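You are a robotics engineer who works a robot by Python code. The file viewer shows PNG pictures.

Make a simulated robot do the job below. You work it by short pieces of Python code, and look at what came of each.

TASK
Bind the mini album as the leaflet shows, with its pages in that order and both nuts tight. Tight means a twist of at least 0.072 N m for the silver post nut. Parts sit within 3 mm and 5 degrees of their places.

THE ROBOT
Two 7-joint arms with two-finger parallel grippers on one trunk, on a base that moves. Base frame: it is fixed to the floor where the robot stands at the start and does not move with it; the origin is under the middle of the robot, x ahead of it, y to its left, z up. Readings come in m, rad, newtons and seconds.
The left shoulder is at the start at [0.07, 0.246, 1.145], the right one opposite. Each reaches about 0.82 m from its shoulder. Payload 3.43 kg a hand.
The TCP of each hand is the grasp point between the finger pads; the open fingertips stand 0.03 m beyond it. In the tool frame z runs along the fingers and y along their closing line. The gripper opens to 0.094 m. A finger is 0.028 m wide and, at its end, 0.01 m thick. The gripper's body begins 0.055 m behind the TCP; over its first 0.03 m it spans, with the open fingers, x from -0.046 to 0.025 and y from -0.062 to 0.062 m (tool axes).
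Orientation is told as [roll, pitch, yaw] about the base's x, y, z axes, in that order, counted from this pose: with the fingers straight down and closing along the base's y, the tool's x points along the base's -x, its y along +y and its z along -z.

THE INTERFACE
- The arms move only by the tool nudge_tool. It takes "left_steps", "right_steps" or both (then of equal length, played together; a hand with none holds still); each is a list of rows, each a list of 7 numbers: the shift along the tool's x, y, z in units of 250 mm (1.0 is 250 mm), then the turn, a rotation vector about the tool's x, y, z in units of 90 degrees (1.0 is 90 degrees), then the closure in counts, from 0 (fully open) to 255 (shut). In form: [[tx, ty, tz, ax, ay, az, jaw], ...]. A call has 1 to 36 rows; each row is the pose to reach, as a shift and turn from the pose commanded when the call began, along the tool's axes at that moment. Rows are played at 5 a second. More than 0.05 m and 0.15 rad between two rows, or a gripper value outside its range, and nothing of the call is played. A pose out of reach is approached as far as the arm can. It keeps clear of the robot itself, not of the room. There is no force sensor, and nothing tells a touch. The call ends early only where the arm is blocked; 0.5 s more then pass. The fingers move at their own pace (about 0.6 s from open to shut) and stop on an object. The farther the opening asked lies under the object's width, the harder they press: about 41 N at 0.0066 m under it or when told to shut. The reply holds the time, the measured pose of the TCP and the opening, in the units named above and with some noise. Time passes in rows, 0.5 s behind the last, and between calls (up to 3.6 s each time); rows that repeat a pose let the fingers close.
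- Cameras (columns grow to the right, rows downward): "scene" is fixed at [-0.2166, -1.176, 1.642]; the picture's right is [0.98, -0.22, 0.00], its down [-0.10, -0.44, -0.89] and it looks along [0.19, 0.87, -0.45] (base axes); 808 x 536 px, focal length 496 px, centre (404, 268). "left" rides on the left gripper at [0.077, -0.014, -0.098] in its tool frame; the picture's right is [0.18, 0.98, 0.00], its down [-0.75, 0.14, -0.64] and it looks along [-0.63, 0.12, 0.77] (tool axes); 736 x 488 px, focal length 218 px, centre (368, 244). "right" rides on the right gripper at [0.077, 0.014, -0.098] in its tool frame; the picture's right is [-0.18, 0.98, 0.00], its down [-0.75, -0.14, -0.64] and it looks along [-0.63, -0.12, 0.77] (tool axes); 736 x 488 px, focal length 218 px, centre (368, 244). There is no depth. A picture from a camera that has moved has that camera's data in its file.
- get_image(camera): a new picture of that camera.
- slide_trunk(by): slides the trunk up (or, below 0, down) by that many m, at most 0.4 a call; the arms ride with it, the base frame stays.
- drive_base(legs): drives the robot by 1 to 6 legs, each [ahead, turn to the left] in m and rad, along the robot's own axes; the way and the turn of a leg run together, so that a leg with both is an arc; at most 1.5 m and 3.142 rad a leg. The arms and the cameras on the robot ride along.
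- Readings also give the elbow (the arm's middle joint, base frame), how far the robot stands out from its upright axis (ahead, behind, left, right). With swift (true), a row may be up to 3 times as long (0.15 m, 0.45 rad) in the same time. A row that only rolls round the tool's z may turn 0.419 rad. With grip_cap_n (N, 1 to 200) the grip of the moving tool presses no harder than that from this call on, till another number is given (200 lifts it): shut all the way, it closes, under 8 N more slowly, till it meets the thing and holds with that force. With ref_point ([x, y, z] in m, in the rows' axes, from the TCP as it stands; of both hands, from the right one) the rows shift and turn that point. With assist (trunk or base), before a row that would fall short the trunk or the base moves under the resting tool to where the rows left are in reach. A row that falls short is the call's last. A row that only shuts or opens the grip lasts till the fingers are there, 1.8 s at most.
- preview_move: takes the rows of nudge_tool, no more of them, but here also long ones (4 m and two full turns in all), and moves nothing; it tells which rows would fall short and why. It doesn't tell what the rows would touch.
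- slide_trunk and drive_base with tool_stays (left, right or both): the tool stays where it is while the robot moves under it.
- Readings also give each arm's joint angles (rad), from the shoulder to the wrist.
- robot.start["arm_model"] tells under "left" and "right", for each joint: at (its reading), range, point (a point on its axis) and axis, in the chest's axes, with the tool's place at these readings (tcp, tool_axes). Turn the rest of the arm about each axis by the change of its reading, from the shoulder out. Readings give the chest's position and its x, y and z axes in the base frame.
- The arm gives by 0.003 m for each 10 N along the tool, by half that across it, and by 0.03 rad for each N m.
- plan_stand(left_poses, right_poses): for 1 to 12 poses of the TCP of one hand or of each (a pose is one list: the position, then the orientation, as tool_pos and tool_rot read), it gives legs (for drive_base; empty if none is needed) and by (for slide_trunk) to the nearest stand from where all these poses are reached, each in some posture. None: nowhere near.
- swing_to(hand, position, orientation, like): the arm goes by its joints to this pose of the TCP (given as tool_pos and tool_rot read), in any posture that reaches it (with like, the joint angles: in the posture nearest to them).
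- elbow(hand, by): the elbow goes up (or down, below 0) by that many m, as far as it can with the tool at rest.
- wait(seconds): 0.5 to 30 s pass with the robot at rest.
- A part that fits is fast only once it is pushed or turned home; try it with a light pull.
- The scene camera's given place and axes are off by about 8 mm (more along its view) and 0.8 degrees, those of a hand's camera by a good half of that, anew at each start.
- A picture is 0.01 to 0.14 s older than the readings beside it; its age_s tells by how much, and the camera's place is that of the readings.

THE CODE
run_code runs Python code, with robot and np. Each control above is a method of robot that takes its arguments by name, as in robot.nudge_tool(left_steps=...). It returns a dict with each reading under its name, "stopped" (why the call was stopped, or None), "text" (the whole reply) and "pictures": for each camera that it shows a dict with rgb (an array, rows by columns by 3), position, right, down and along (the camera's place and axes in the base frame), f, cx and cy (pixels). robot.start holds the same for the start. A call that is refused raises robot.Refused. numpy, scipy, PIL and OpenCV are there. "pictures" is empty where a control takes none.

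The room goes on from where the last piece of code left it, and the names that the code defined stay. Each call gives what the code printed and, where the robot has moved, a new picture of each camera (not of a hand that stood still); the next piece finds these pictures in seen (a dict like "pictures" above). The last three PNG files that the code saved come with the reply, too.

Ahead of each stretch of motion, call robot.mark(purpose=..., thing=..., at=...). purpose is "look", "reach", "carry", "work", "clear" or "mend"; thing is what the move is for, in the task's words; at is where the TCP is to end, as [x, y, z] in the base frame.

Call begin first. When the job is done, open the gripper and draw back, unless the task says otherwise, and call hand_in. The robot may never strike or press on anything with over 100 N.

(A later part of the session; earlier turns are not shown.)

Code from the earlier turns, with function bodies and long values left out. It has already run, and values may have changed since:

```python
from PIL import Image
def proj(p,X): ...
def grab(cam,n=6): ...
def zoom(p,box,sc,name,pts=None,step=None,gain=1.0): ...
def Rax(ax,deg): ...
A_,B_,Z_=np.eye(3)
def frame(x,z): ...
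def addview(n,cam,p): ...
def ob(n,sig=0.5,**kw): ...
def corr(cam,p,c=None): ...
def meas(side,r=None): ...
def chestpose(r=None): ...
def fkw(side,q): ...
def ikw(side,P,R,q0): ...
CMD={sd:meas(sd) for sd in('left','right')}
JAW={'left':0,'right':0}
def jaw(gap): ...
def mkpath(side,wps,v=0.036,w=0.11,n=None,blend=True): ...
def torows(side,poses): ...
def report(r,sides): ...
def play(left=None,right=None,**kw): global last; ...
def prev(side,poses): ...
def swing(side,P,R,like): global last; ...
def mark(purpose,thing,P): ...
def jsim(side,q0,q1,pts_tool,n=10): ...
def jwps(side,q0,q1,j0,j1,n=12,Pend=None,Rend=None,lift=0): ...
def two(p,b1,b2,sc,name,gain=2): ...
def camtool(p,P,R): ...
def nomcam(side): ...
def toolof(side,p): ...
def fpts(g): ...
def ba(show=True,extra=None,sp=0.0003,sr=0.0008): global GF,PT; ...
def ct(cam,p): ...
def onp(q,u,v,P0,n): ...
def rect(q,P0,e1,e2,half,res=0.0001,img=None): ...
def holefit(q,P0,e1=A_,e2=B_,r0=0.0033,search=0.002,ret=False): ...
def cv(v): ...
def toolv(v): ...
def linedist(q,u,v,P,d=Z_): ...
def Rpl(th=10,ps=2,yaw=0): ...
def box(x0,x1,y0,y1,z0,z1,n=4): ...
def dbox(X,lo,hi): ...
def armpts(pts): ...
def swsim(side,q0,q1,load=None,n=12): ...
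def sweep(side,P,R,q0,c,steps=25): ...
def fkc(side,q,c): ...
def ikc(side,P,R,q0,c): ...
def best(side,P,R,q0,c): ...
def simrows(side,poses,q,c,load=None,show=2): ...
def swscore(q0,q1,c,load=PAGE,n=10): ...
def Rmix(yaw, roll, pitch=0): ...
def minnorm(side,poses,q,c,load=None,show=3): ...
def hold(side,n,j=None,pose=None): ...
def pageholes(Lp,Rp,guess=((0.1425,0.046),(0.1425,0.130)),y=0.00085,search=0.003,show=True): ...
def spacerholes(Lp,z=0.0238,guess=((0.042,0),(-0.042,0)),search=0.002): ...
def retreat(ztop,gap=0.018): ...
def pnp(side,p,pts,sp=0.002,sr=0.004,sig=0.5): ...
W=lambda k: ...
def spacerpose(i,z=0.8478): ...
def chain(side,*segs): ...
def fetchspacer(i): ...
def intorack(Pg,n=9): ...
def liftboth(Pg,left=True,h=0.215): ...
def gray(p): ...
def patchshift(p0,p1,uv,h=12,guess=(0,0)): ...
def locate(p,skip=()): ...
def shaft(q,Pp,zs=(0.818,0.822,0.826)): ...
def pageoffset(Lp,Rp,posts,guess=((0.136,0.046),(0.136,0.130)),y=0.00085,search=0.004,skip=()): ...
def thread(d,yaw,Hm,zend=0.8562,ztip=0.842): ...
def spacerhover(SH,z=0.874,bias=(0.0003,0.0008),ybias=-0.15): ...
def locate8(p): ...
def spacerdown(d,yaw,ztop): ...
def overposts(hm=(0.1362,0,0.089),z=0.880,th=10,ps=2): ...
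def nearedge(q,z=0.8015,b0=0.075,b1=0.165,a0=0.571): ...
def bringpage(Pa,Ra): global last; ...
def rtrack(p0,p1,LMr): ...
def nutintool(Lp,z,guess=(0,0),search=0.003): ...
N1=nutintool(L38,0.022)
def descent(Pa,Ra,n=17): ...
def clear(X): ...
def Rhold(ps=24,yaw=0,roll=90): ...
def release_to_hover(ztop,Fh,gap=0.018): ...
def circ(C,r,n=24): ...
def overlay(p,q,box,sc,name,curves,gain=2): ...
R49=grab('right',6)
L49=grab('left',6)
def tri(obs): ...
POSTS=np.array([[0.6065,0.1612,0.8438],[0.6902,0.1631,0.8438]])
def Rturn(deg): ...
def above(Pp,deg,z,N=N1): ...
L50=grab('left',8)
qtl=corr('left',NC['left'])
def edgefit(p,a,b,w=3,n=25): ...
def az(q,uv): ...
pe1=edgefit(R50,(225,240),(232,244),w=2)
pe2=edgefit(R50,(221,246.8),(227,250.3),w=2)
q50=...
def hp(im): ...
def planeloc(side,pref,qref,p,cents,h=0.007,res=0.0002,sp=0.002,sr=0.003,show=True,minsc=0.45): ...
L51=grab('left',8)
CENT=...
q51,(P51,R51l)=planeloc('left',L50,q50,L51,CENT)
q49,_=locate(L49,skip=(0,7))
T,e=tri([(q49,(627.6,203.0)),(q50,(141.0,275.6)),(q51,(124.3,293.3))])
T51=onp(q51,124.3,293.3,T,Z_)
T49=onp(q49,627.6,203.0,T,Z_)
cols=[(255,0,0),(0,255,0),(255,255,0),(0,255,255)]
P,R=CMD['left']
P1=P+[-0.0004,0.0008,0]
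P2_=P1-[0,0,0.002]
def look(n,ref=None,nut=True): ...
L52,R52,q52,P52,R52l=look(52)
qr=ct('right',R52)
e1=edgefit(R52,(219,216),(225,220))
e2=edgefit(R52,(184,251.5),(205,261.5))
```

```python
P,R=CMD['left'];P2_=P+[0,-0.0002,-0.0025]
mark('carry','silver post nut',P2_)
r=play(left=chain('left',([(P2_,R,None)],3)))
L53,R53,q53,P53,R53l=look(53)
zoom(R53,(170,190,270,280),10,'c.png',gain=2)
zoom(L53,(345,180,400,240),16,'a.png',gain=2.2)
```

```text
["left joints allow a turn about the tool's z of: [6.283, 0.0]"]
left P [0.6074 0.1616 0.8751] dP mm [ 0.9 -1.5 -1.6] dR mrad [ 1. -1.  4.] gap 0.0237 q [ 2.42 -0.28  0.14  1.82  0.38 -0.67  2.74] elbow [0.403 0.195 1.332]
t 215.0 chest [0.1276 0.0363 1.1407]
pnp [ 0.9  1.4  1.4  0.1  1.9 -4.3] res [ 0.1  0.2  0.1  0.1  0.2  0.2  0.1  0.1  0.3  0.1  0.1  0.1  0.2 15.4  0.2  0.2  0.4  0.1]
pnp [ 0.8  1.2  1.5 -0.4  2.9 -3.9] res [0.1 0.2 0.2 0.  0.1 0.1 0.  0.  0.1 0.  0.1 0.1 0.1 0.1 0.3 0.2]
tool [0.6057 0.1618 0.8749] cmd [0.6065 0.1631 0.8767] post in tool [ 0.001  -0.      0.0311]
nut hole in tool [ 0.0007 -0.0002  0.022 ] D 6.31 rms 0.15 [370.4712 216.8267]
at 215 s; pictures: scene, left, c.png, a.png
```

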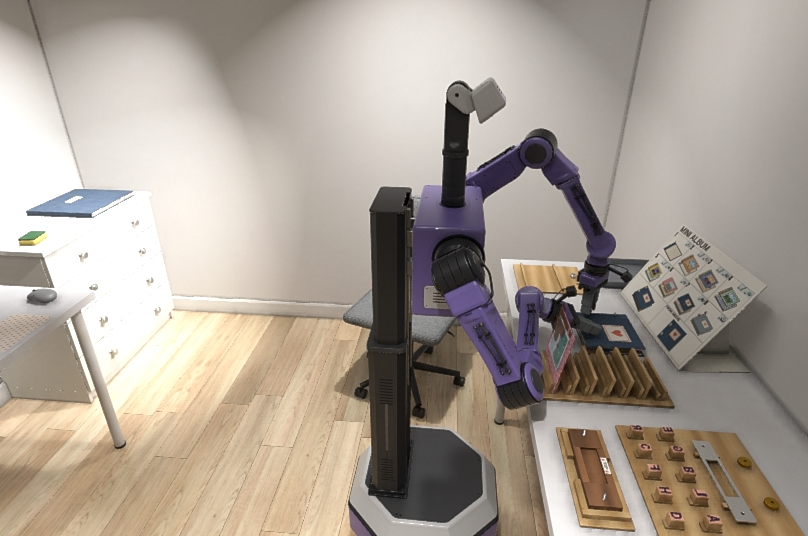

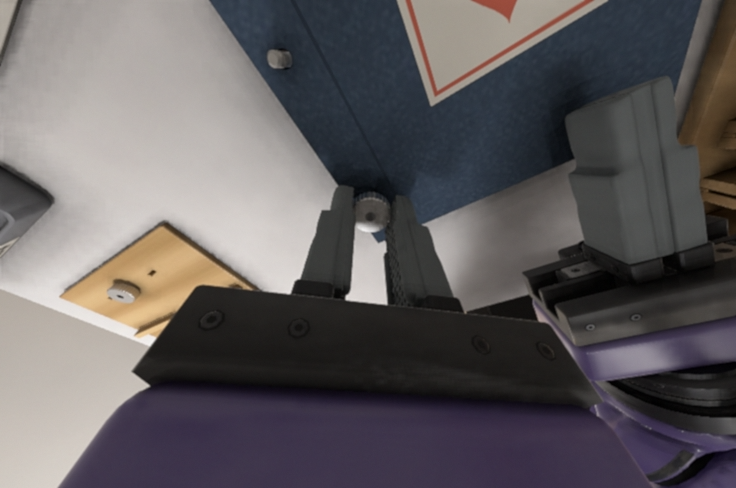

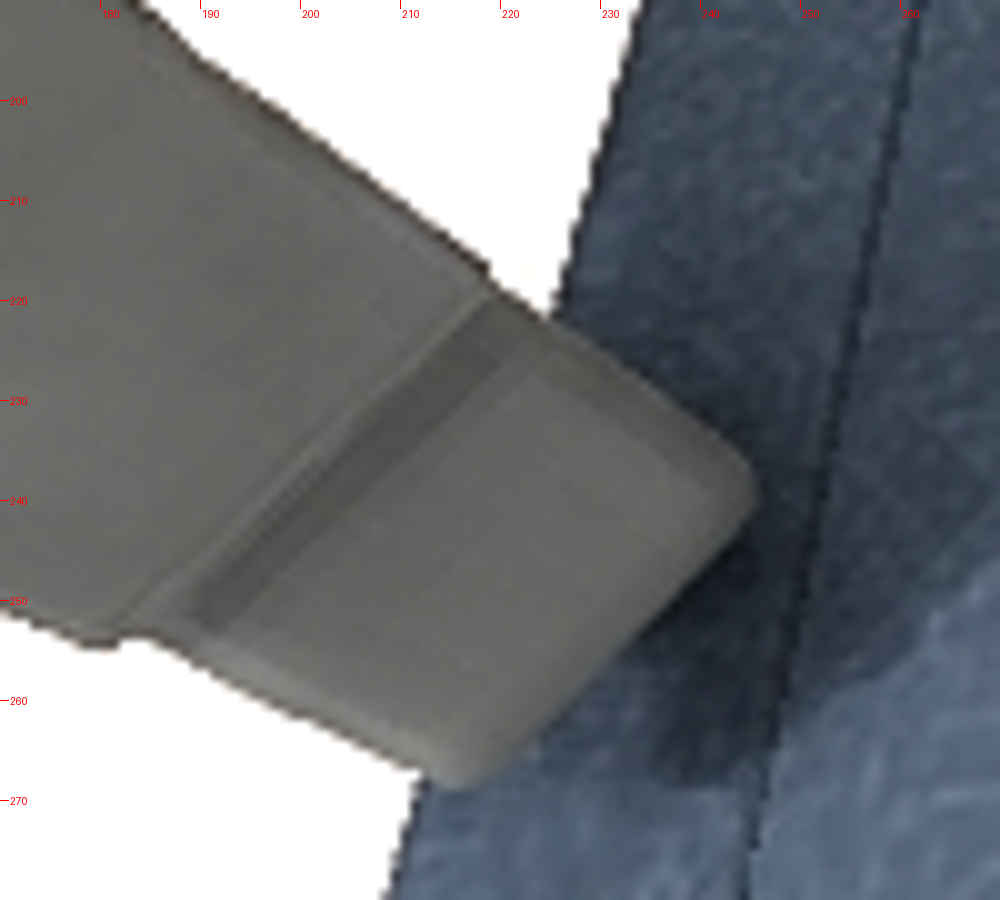

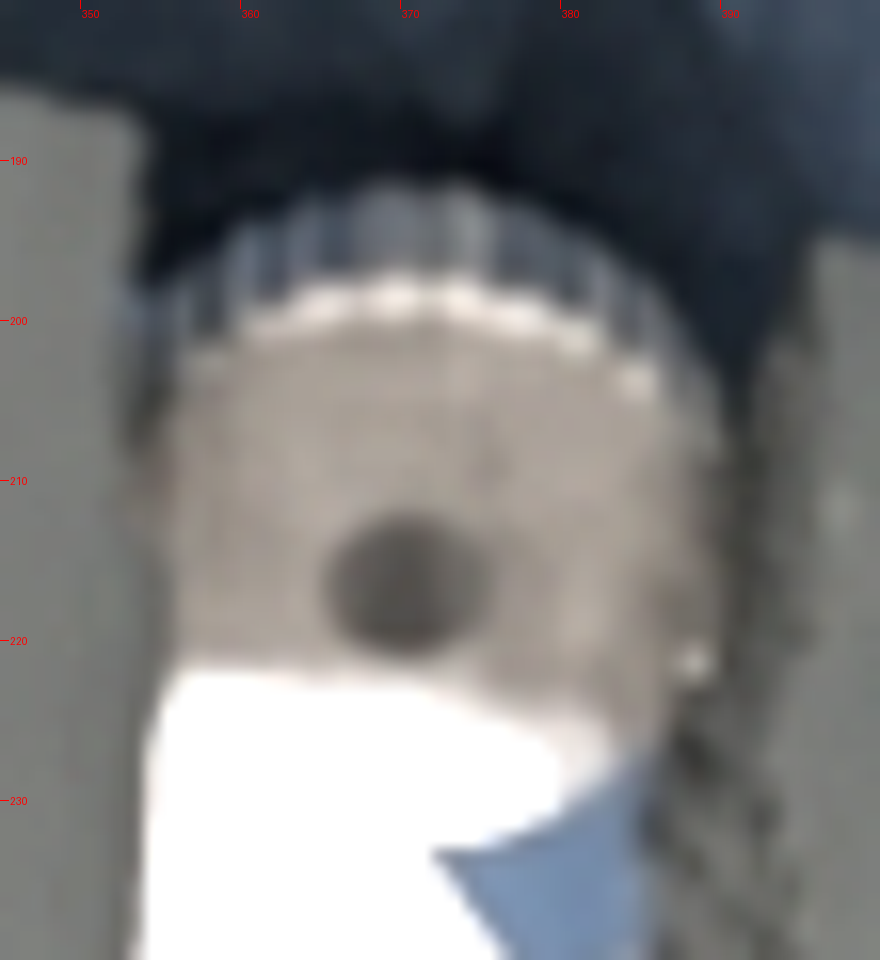

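```python
P,R=CMD['left'];P2_=P+[0,0,-0.003]
mark('carry','silver post nut',P2_)
r=play(left=chain('left',([(P2_,R,None)],3)))
L54,R54,q54,P54,R54l=look(54)
zoom(R54,(170,190,270,280),10,'c.png',gain=2)
zoom(L54,(345,180,400,240),16,'a.png',gain=2.2)
```

```text
["left joints allow a turn about the tool's z of: [6.283, 0.0]"]
left P [0.6058 0.1619 0.8719] dP mm [-0.7 -1.1 -1.8] dR mrad [ 1. -1.  4.] gap 0.0237 q [ 2.42 -0.28  0.14  1.82  0.38 -0.66  2.74] elbow [0.402 0.194 1.326]
t 215.9 chest [0.1274 0.0363 1.1407]
pnp [ 1.   0.7  0.1  0.1  3.1 -4.8] res [0.2 0.1 0.2 0.1 0.3 0.1 0.1 0.1 0.1 0.  0.1 0.1 0.2 0.1 0.1 0.3 0.3]
pnp [ 1.   0.8  0.1  0.2  3.  -4.8] res [0.2 0.2 0.2 0.1 0.2 0.  0.1 0.1 0.1 0.  0.1 0.1 0.2 0.  0.1 0.3 0.3]
tool [0.6053 0.161  0.8728] cmd [0.6065 0.1631 0.8737] post in tool [ 0.0007 -0.0009  0.029 ]
nut hole in tool [ 0.0006 -0.0002  0.022 ] D 6.37 rms 0.23 [370.5279 216.9187]
at 216 s; pictures: scene, c.png, a.png
```

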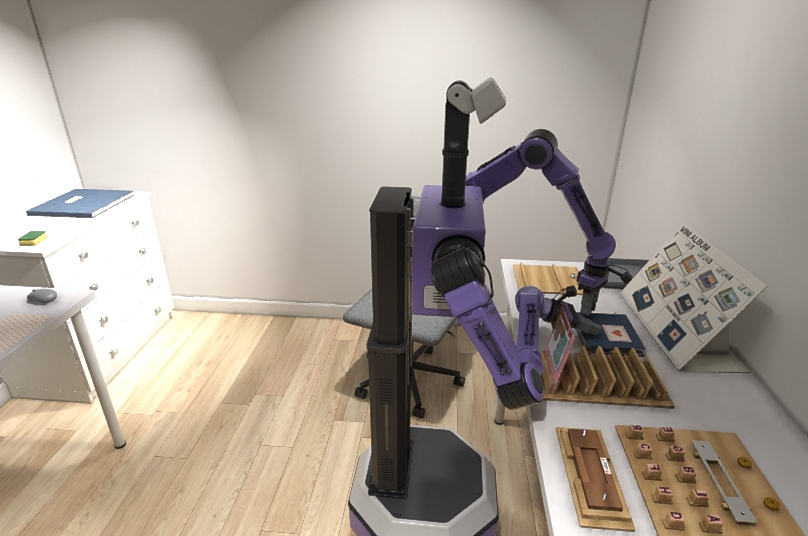

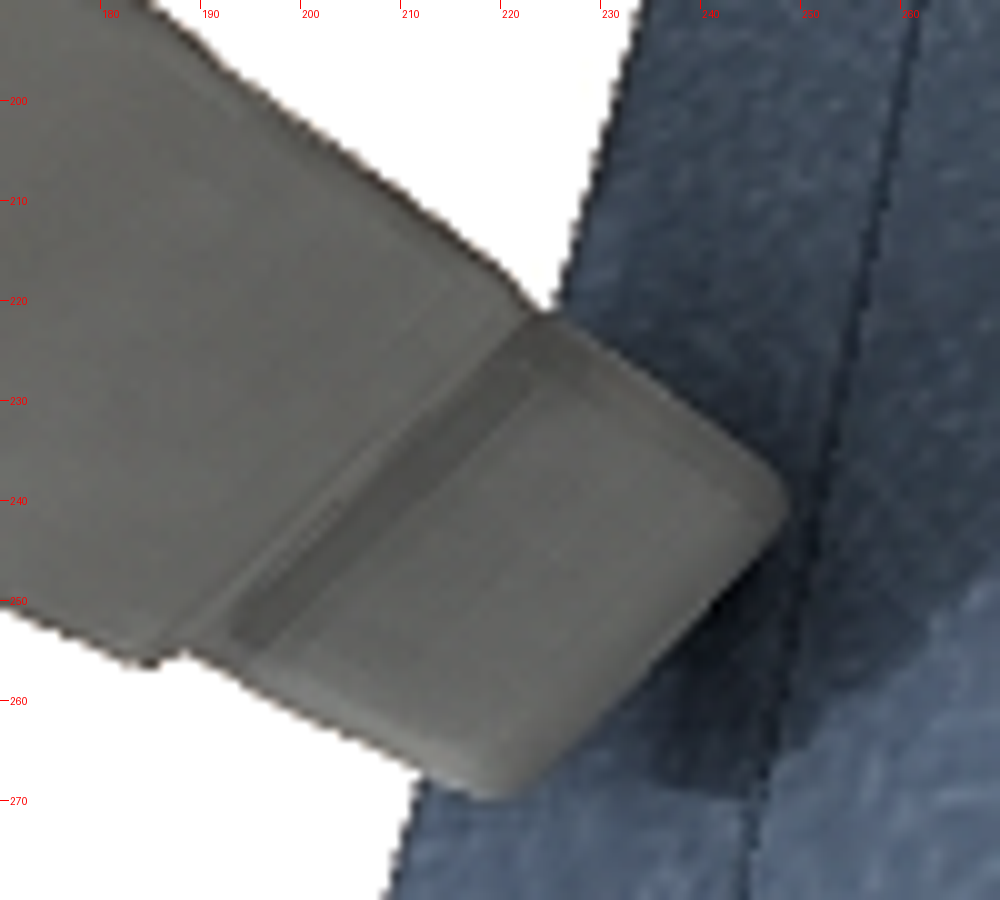

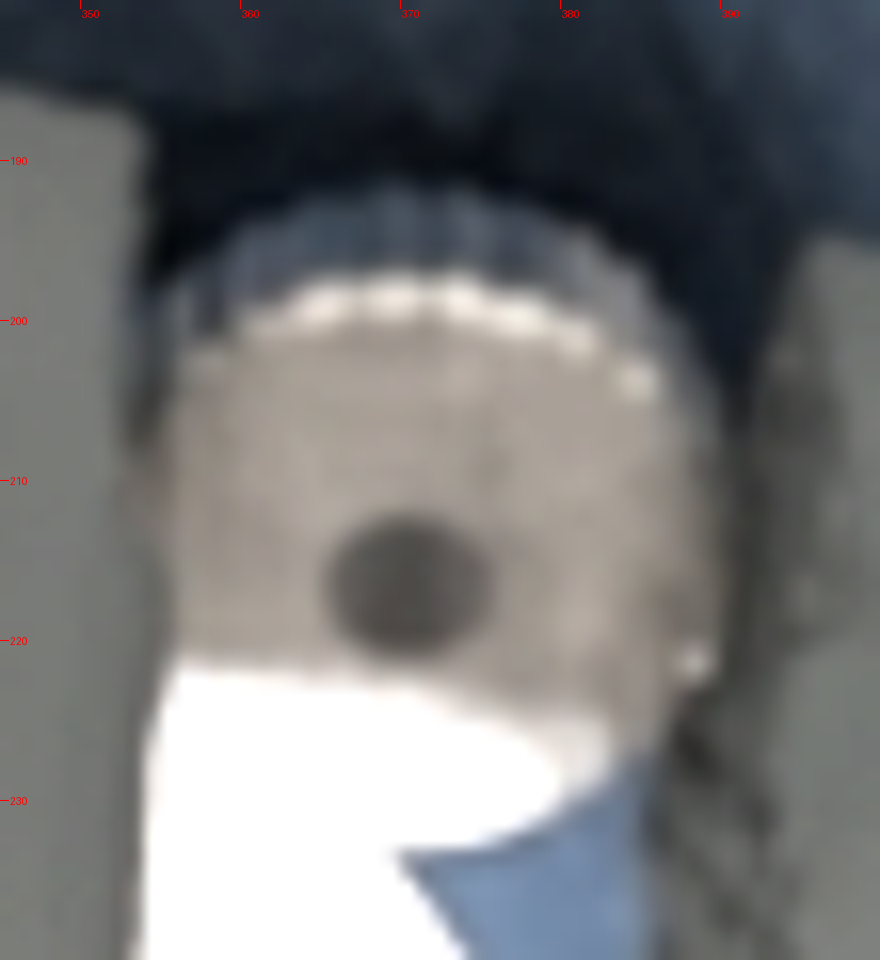

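```python
P,R=CMD['left'];P2_=P+[0.0001,0.0002,-0.0025]
Pr,Rr=CMD['right'];Pr2=Pr-[0,0,0.0092]
mark('carry','silver post nut',P2_)
r=play(left=chain('left',([(P2_,R,None)],4)),right=chain('right',([(Pr2,Rr,None)],4)))
L55,R55,q55,P55,R55l=look(55)
qr49=ct('right',R49)
CENTR=[(a_,b_) for a_ in (0.655,0.675,0.695,0.712) for b_ in (0.02,0.04,0.07,0.1)]+[(0.6384,0.1076),(0.6986,0.1081),(0.59,0.1),(0.61,0.1),(0.585,0.015),(0.61,0.012)]
qa,(Pa,Ra)=planeloc('right',R49,qr49,R54,CENTR);qb,(Pb,Rb)=planeloc('right',R49,qr49,R55,CENTR)
print('right before',Pa,'after',Pb,'moved mm',np.round((Pb-Pa)*1000,1))
zoom(R55,(160,190,260,290),10,'c.png',gain=2)
Image.fromarray(np.clip(L55['rgb']*1.5,0,255).astype(np.uint8)).resize((1472,976),Image.BICUBIC).save('a.png')
```

```text
["left joints allow a turn about the tool's z of: [6.283, 0.0]", "right joints allow a turn about the tool's z of: [2.443, -5.236]"]
left P [0.6085 0.1627 0.8709] dP mm [ 1.9 -0.6 -0.3] dR mrad [ 1. -1.  4.] gap 0.0237 q [ 2.41 -0.28  0.14  1.82  0.38 -0.66  2.74] elbow [0.407 0.194 1.327]
right P [0.5819 0.0422 0.8527] dP mm [-0.6 -0.8 -0.7] dR mrad [ 3.  1. -0.] gap 0.0002 q [ 0.52  0.35  1.78  1.97 -1.13  1.78  0.82] elbow [ 0.335 -0.284  0.9  ]
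t 217.0 chest [0.1257 0.035  1.1415]
pnp [ 0.   0.7 -0.  -0.3  2.7 -4.7] res [0.2 0.3 0.2 0.  0.2 0.1 0.1 0.1 0.4 0.1 0.  0.2 0.2 0.1 0.1 0.2 0.2]
pnp [ 0.   0.7 -0.  -0.2  2.7 -4.6] res [0.1 0.3 0.2 0.  0.2 0.1 0.1 0.1 0.5 0.1 0.  0.2 0.1 0.1 0.1 0.2 0.2]
tool [0.6058 0.1622 0.8702] cmd [0.6066 0.1633 0.8712] post in tool [0.0012 0.0003 0.0264]
nut hole in tool [ 0.0007 -0.0002  0.022 ] D 6.31 rms 0.13 [370.5696 216.8682]
pnp [-0.  -0.2 -0.  -0.5 -2.4  1.6] res [0.1 2.  0.1 1.6 0.1 2.1 0.1 1.6 0.  0.8 0.2 0.3 0.1 0.1 0.  0.1 0.1 0.1 0.1 0.1 0.2 0.1]
pnp [ 0.  -0.2  0.  -0.5 -2.4  1.6] res [0.1 1.9 0.1 1.9 0.1 1.8 0.1 1.8 0.1 1.  0.2 0.3 0.1 0.1 0.  0.1 0.1 0.2 0.1 0.1 0.2 0.1]
22 patches [0.93, 0.87, 0.98, 0.99, 0.92, 0.9, 0.96, 0.99, 0.87, 0.96, 0.97, 0.95, 0.9, 0.92, 0.94, 0.93, 0.88, 0.9, 0.93, 0.94, 0.91, 0.93]
pnp [-1.5 -0.   0.  -1.2 -1.   2.5] res [0.  1.4 0.1 0.5 0.1 0.6 0.2 0.1 1.9 0.8 0.1 0.1 0.  0.  0.1 0.2 0.1 0.1 0.2 0.1]
pnp [-1.5 -0.  -0.  -1.4 -1.1  2.1] res [0.  1.3 0.1 0.8 0.  1.  0.2 0.1 1.9 0.7 3.3 0.1 0.1 0.1 0.  0.1 0.3 0.1 0.1 0.2 0.1]
21 patches [0.92, 0.87, 0.95, 0.98, 0.84, 0.9, 0.88, 0.86, 0.95, 0.95, 0.8, 0.91, 0.76, 0.93, 0.79, 0.84, 0.8, 0.92, 0.92, 0.87, 0.89]
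right before [0.5823 0.0432 0.8615] after [0.5826 0.0431 0.8535] moved mm [ 0.3 -0.1 -8. ]
at 217 s; pictures: scene, right, c.png, a.png
```

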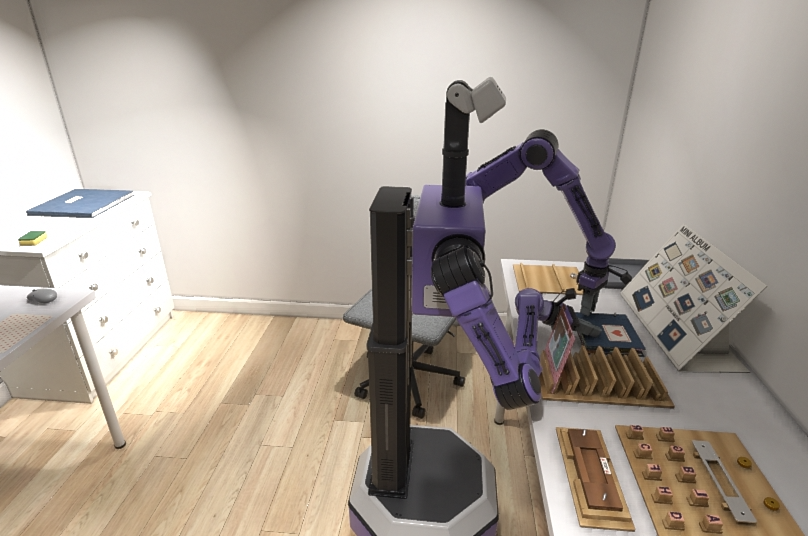

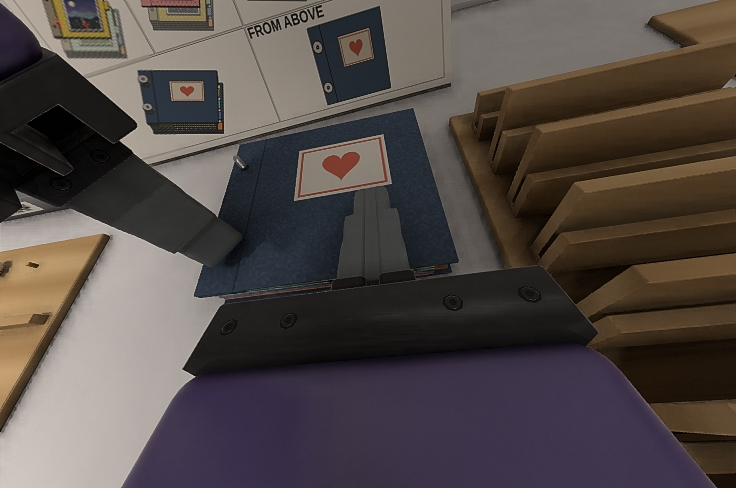

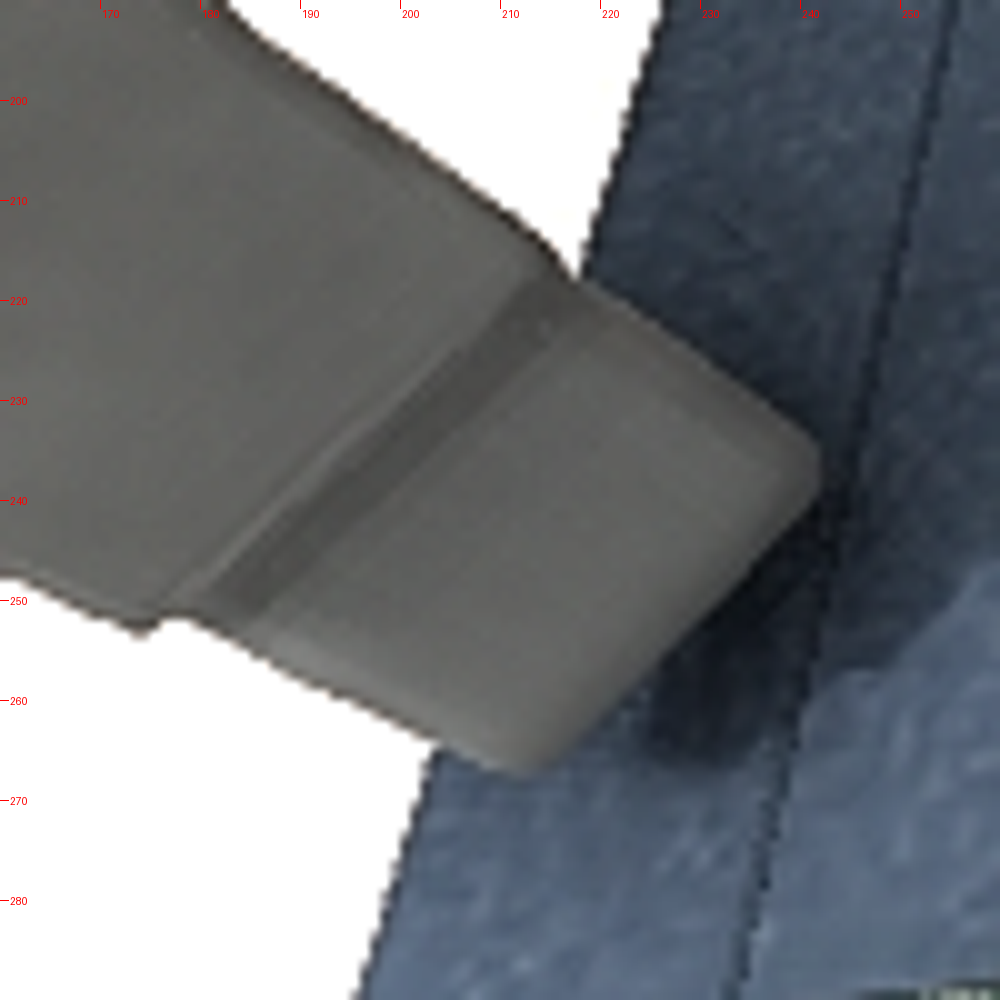

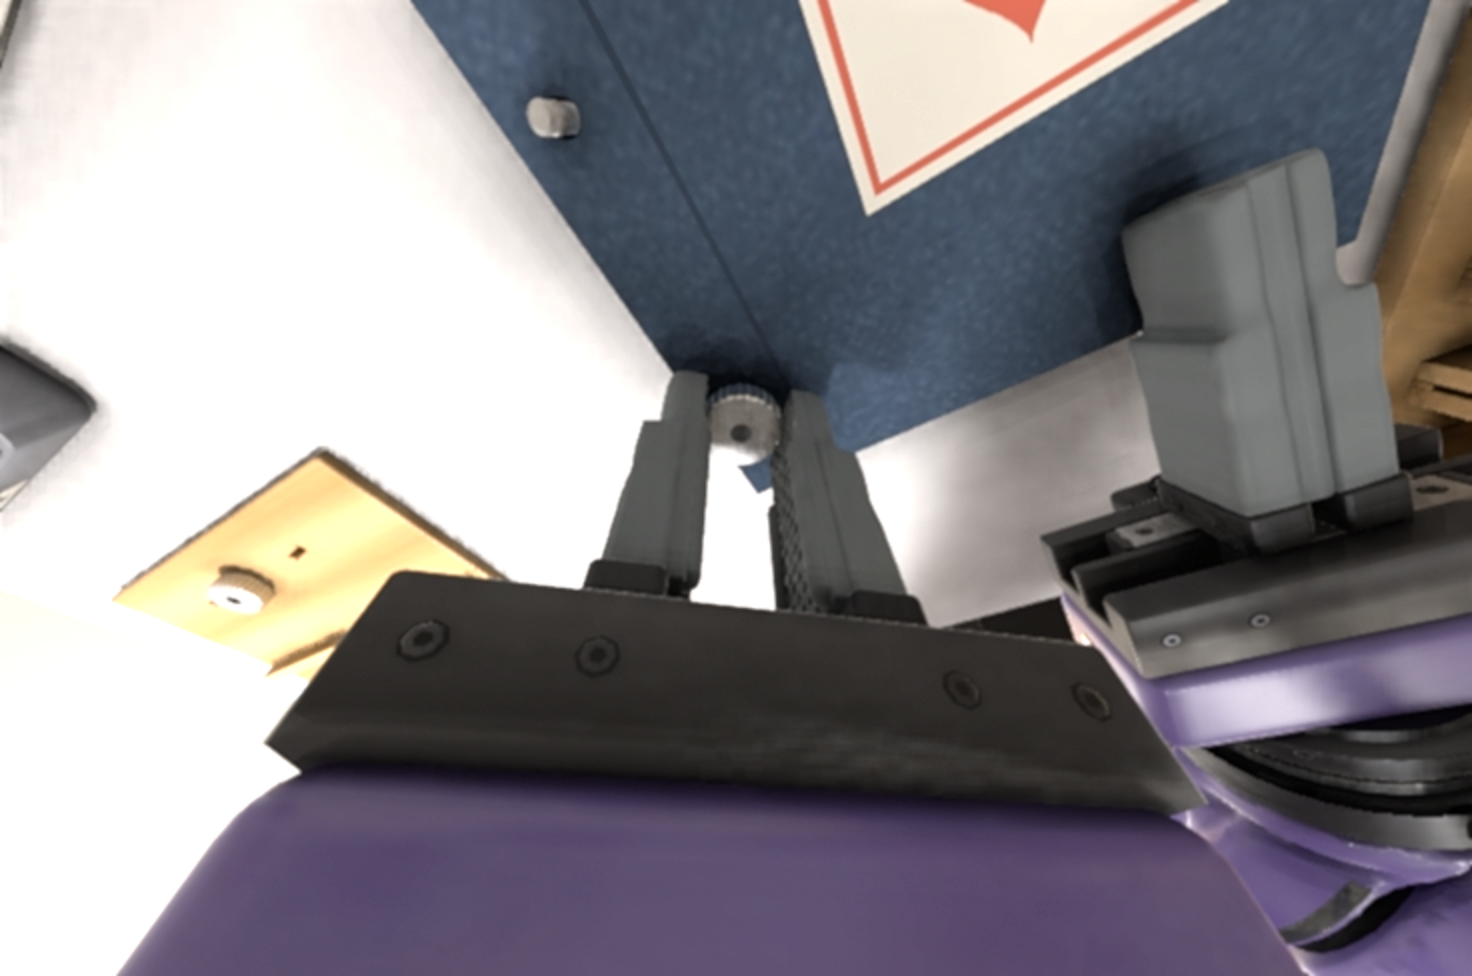

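```python
P,R=CMD['left'];P2_=P+[0,0,-0.003]
mark('carry','silver post nut',P2_)
r=play(left=chain('left',([(P2_,R,None)],3)))
L56,R56,q56,P56,R56l=look(56)
zoom(R56,(160,190,260,290),10,'c.png',gain=2)
zoom(L56,(345,180,400,240),16,'a.png',gain=2.2)
print('finger shift in right cam',patchshift(R55,R56,(178,251),h=6)[0]-np.array([178,251]), proj(qb,P55+R55l@[-0.014,0.02,0.008]),proj(qb,P55+R55l@[-0.014,0.02,0.009]))
```

```text
["left joints allow a turn about the tool's z of: [6.283, 0.0]"]
left P [0.6073 0.1625 0.868 ] dP mm [ 0.7 -0.8 -0.2] dR mrad [ 1. -1.  4.] gap 0.0237 q [ 2.4  -0.28  0.13  1.82  0.38 -0.65  2.74] elbow [0.409 0.192 1.325]
t 218.0 chest [0.1257 0.0353 1.1415]
pnp [ 2.5 -0.1  0.9  0.6  3.2 -8.7] res [ 0.2  0.2  0.2  0.1  0.3  0.2  0.1  0.2  0.4  0.1  0.1  0.1  0.3 16.6  0.2  0.3  0.3  0.1]
pnp [ 2.  -0.4  1.1 -0.3  6.5 -7.7] res [0.1 0.1 0.2 0.  0.2 0.2 0.1 0.1 8.8 0.  0.1 0.  0.2 0.2 0.1 0.2 0.2]
tool [0.6054 0.1616 0.8677] cmd [0.6066 0.1633 0.8682] post in tool [ 0.0011 -0.0004  0.0239]
nut hole in tool [ 0.0008 -0.0002  0.022 ] D 6.31 rms 0.11 [370.5477 216.7398]
finger shift in right cam [1.625 1.5  ] [183.2175 256.4414] [184.7697 257.1281]
at 218 s; pictures: scene, c.png, a.png
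```

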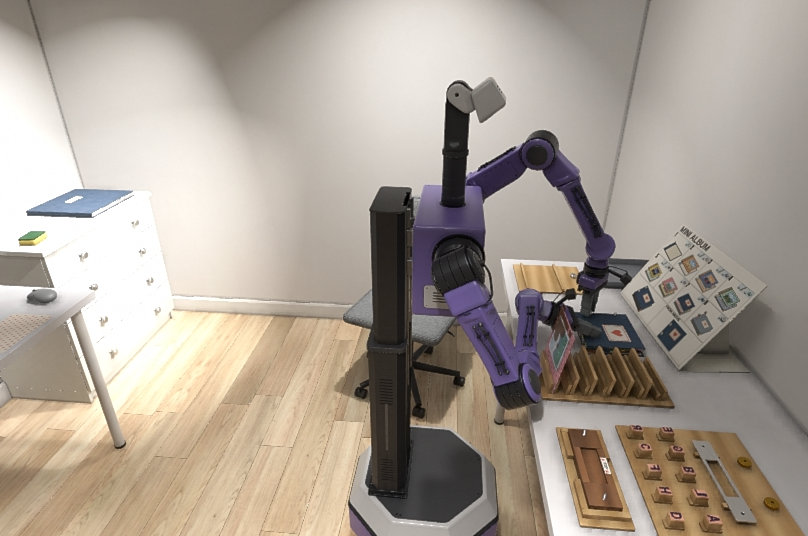

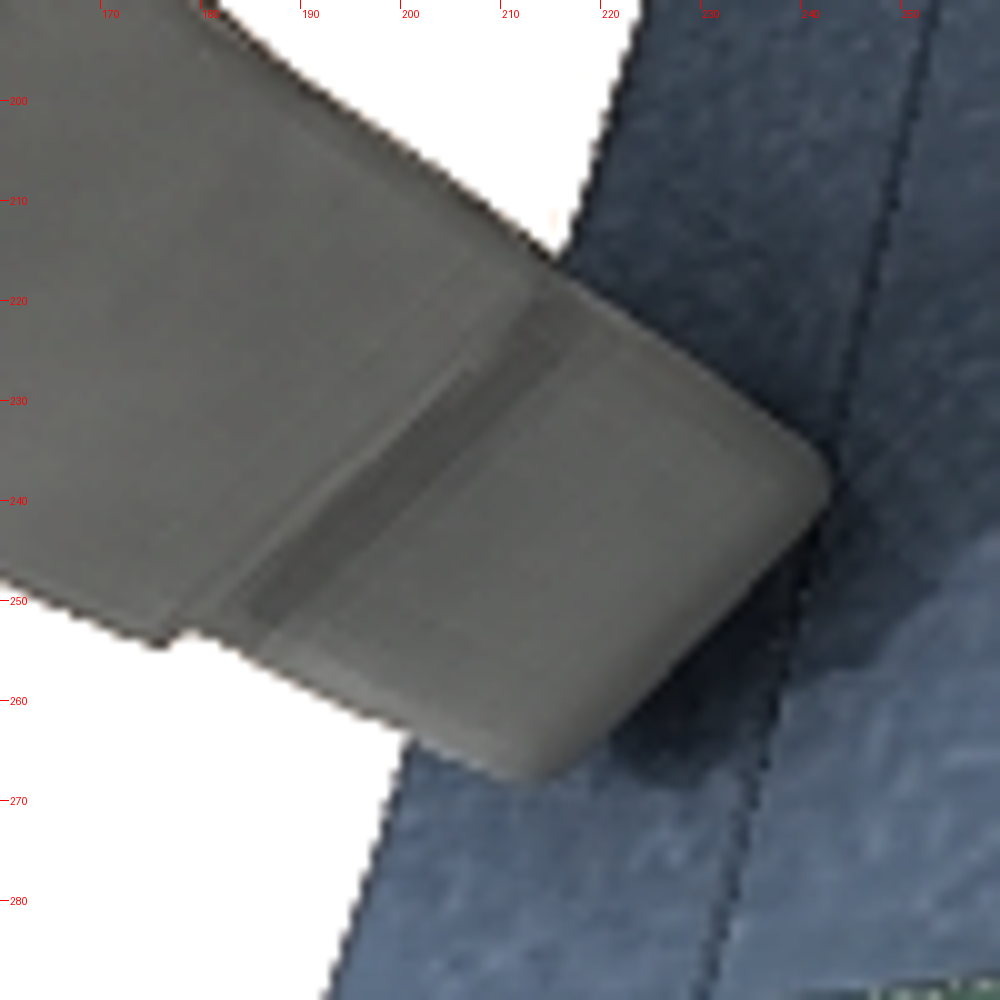

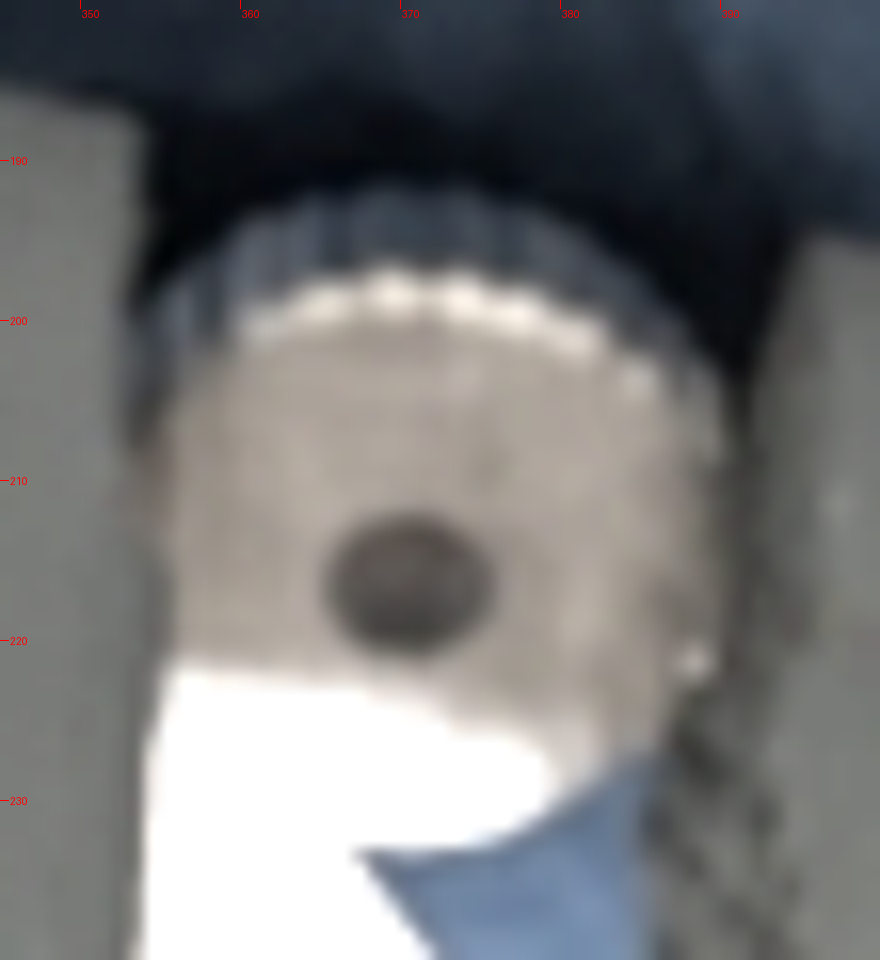

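```python
def shifts(p0,p1,pts,h=8):
    for uv in pts:
        u,sc=patchshift(p0,p1,uv,h=h);print(uv,np.round(u-np.array(uv),2),round(sc,2))
RP=[(450,118),(318,48),(148,107),(105,236),(532,250),(238,162),(296,199),(383,135),(414,110),(197,296),(455,261)]
shifts(R55,R56,RP)
qc,(Pc,Rc_)=planeloc('right',R49,qr49,R56,CENTR);print(Pb,Pc)
Image.fromarray(np.clip(R56['rgb']*1.7,0,255).astype(np.uint8)).resize((1472,976),Image.BICUBIC).save('a.png')
```

```text
(450, 118) [ 0.   -0.62] 1.0
(318, 48) [-0.38 -0.88] 1.0
(148, 107) [-1.   -0.88] 1.0
(105, 236) [-1.5  -0.25] 0.99
(532, 250) [ 0.38 -0.5 ] 0.97
(238, 162) [-1.38 -0.62] 0.99
(296, 199) [-1.75 -0.25] 0.99
(383, 135) [-1.   -0.12] 1.0
(414, 110) [-0.75  0.  ] 1.0
(197, 296) [-2.88 -0.62] 1.0
(455, 261) [-2.12  0.75] 0.99
pnp [-0.1 -0.3  0.2 -2.  -0.3 -2.4] res [0.1 1.4 0.  0.1 0.7 0.1 0.8 0.2 2.8 1.  0.4 0.2 0.2 0.  0.  0.  0.1 0.  0.1 0.1 0.1]
pnp [-0.1 -0.3  0.2 -2.  -0.3 -2.7] res [0.1 1.6 0.1 0.1 0.8 0.1 1.  0.2 2.7 0.4 0.2 0.2 0.1 0.  0.  0.1 0.1 0.1 0.1 0.1]
20 patches [0.91, 0.87, 0.94, 0.86, 0.9, 0.93, 0.98, 0.88, 0.98, 0.91, 0.94, 0.83, 0.84, 0.94, 0.9, 0.84, 0.94, 0.94, 0.88, 0.9]
[0.5826 0.0431 0.8535] [0.5828 0.0417 0.8531]
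at 218 s; pictures: a.png
```

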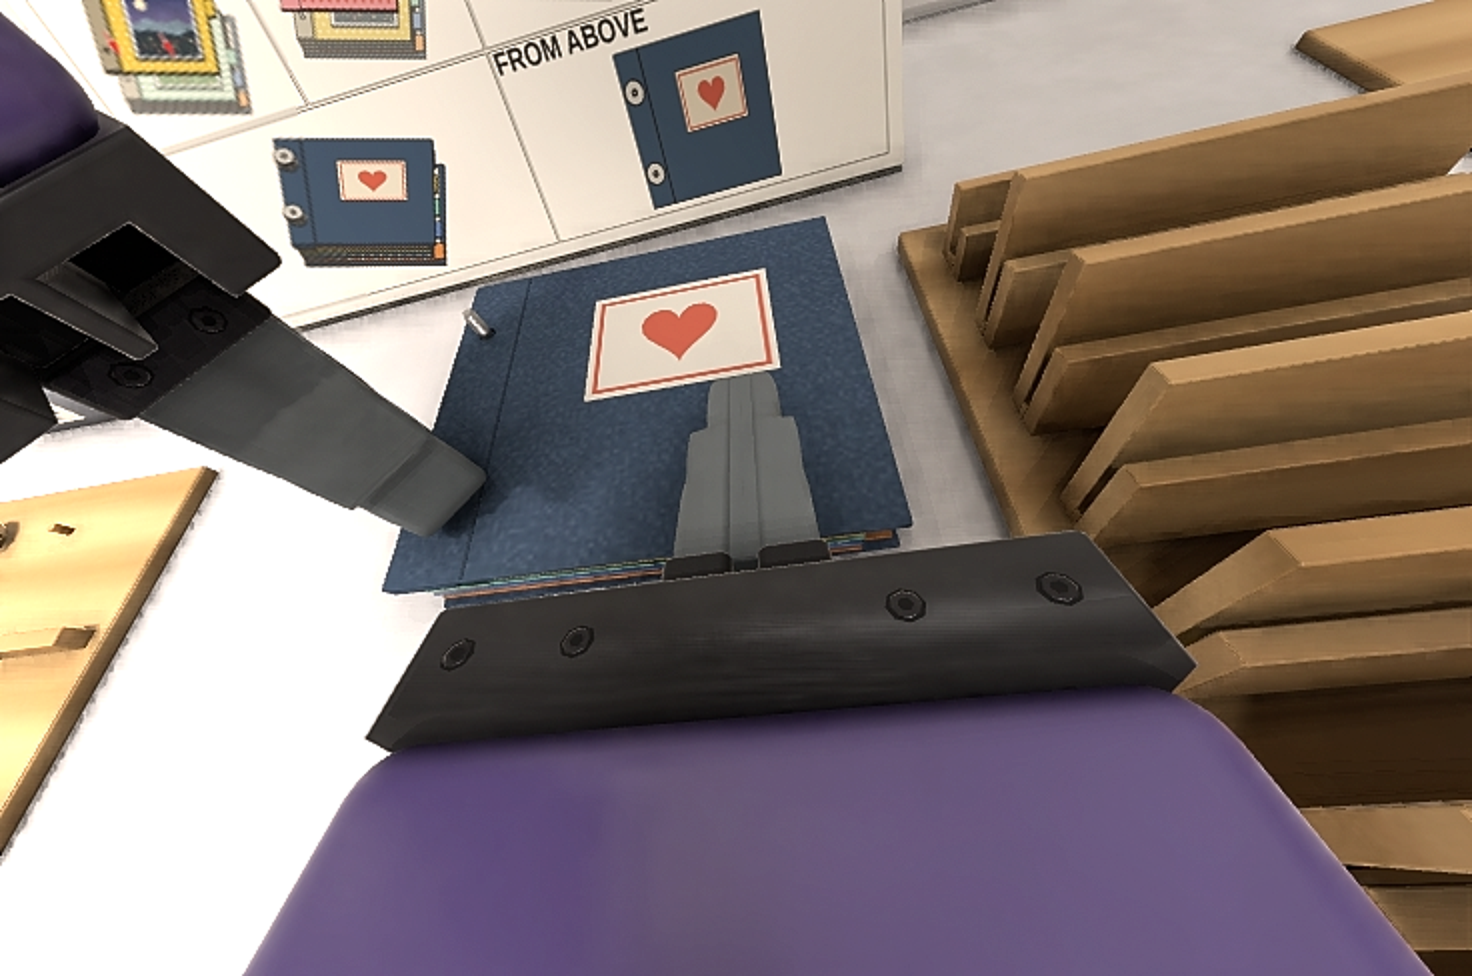

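```python
ANG=140.0
NAX=np.array([0.0005,-0.0002,0])
def turnrows(d_rad,dz=0,step=0.40,N=None,j=None,ease=True):
    """clockwise from above by d_rad (negative: back), about the nut's axis"""
    N=NAX if N is None else N
    P,R=CMD['left'];C_=P+R@N
    n=int(np.ceil(abs(d_rad)/step+(1 if ease else 0)));w=np.ones(n)
    if ease and n>2:w[0]=w[-1]=0.5
    t=np.cumsum(w)/w.sum();out=[]
    for f in t:
        Rn=Rax(Z_,-np.degrees(d_rad*f))@R;out.append((C_-Rn@N-[0,0,dz*f],Rn,JAW['left'] if j is None else j))
    return out
P,R=CMD['left'];Pr,Rr=CMD['right']
a=chain('left',([(P-[0,0,0.0015],R,None)],2))
sv=CMD['left'];CMD['left']=a[-1][:2];a+=turnrows(2.4);CMD['left']=sv
b=chain('right',([(Pr-[0,0,0.0007],Rr,None)],2))
print(np.round(torows('left',a),4))
prev('left',a)
mark('work','silver post nut',a[-1][0])
try:
    r=play(left=a,right=b,grip_cap_n=10)
except robot.Refused as e:
    print('refused',e)
```

```text
[[  0.       0.       0.003    0.       0.       0.     255.    ]
 [  0.       0.       0.006    0.       0.       0.     255.    ]
 [ -0.0001  -0.0004   0.006    0.       0.       0.1273 255.    ]
 [ -0.0001  -0.0013   0.006    0.       0.       0.382  255.    ]
 [  0.0002  -0.0021   0.006    0.       0.       0.6366 255.    ]
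 [  0.0009  -0.0026   0.006    0.       0.       0.8913 255.    ]
 [  0.0017  -0.0029   0.006    0.       0.       1.1459 255.    ]
 [  0.0025  -0.0029   0.006    0.       0.       1.4006 255.    ]
 [  0.0029  -0.0027   0.006    0.       0.       1.5279 255.    ]]
every row is in reach
["left joints allow a turn about the tool's z of: [4.712, -2.443]", "right joints allow a turn about the tool's z of: [2.443, -5.236]"]
left P [0.608  0.1637 0.869 ] dP mm [0.4 0.4 2.3] dR mrad [ 4. -1.  1.] gap 0.0237 q [ 2.26  0.18  0.45  1.81 -0.56 -0.79  1.08] elbow [0.437 0.314 1.303]
right P [0.5819 0.0432 0.8524] dP mm [-0.6  0.2 -0.3] dR mrad [ 3. -0.  1.] gap 0.0002 q [ 0.52  0.35  1.78  1.97 -1.13  1.78  0.82] elbow [ 0.34  -0.286  0.897]
t 220.3 chest [0.1256 0.0358 1.141 ]
at 220 s; pictures: scene, left
```

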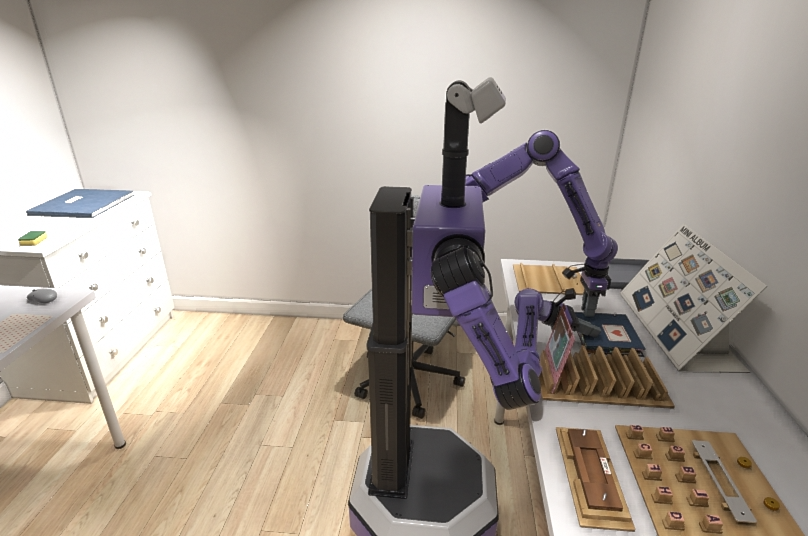

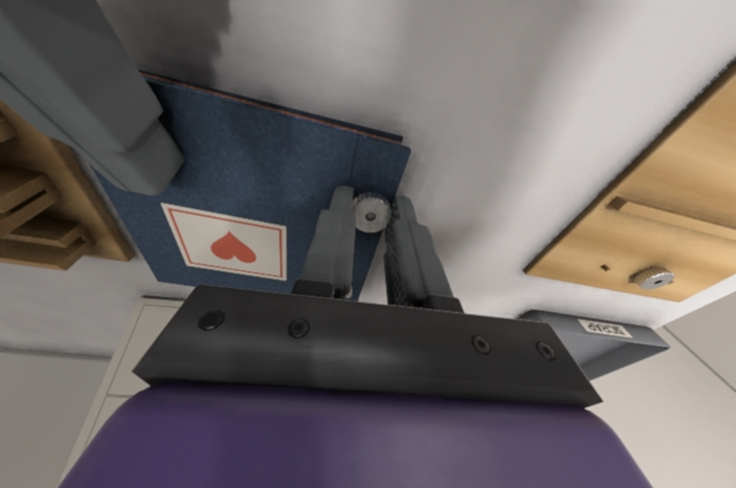

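```python
L57=grab('left',8);R57=grab('right',8)
CENT2=CENT+[(a_,b_) for a_ in (0.582,0.6) for b_ in (0.085,0.105,0.125)]+[(0.6986,0.1081),(0.70,0.03),(0.67,0.068)]
q57,(P57,R57l)=planeloc('left',R49,qr49,L57,CENT2,minsc=0.55)
print(P57,'post in tool',R57l.T@(POSTS[0]-P57));nutintool(L57,0.022,guess=N1[:2])
shifts(R56,R57,RP)
zoom(R57,(150,190,270,305),9,'c.png',gain=2.2)
zoom(L57,(345,180,400,240),16,'a.png',gain=2)
Image.fromarray(np.clip(L57['rgb']*1.5,0,255).astype(np.uint8)).resize((1472,976),Image.BICUBIC).save('b.png')
```

```text
pnp [-0.1  1.6 -0.   4.2  0.5  1. ] res [0.  0.2 0.1 0.5 5.1 0.1 2.7 0.2 0.4 0.3 0.4 0.5 0.1 0.1 0.4 0.  0.2 0.4 0.6 0.5]
pnp [-0.2  1.6 -0.2  3.9  1.3  1.7] res [0.  0.2 0.2 0.4 1.7 0.2 2.6 0.2 0.3 0.3 0.5 0.4 0.1 0.1 0.4 0.  0.2 0.5 0.6 0.6]
20 patches [0.91, 0.85, 0.88, 0.88, 0.9, 0.88, 0.64, 0.85, 0.88, 0.65, 0.88, 0.85, 0.9, 0.93, 0.9, 0.91, 0.85, 0.76, 0.77, 0.67]
[0.6082 0.1618 0.8676] post in tool [ 0.0017 -0.0006  0.0238]
nut hole in tool [ 0.0008 -0.0002  0.022 ] D 6.28 rms 0.10 [370.5551 216.6457]
(450, 118) [ 1.38 -0.12] 1.0
(318, 48) [1.62 0.12] 1.0
(148, 107) [-4.25  7.25] -0.13
(105, 236) [-0.25  2.38] 0.66
(532, 250) [ 2.5  -0.88] 0.93
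(238, 162) [ 1.62 -0.38] 0.98
(296, 199) [ 1.75 -0.38] 0.99
(383, 135) [ 1.75 -0.25] 1.0
(414, 110) [ 1.62 -0.12] 1.0
(197, 296) [ 1.88 -0.38] 1.0
(455, 261) [ 2.75 -0.75] 0.99
at 220 s; pictures: c.png, a.png, b.png
```

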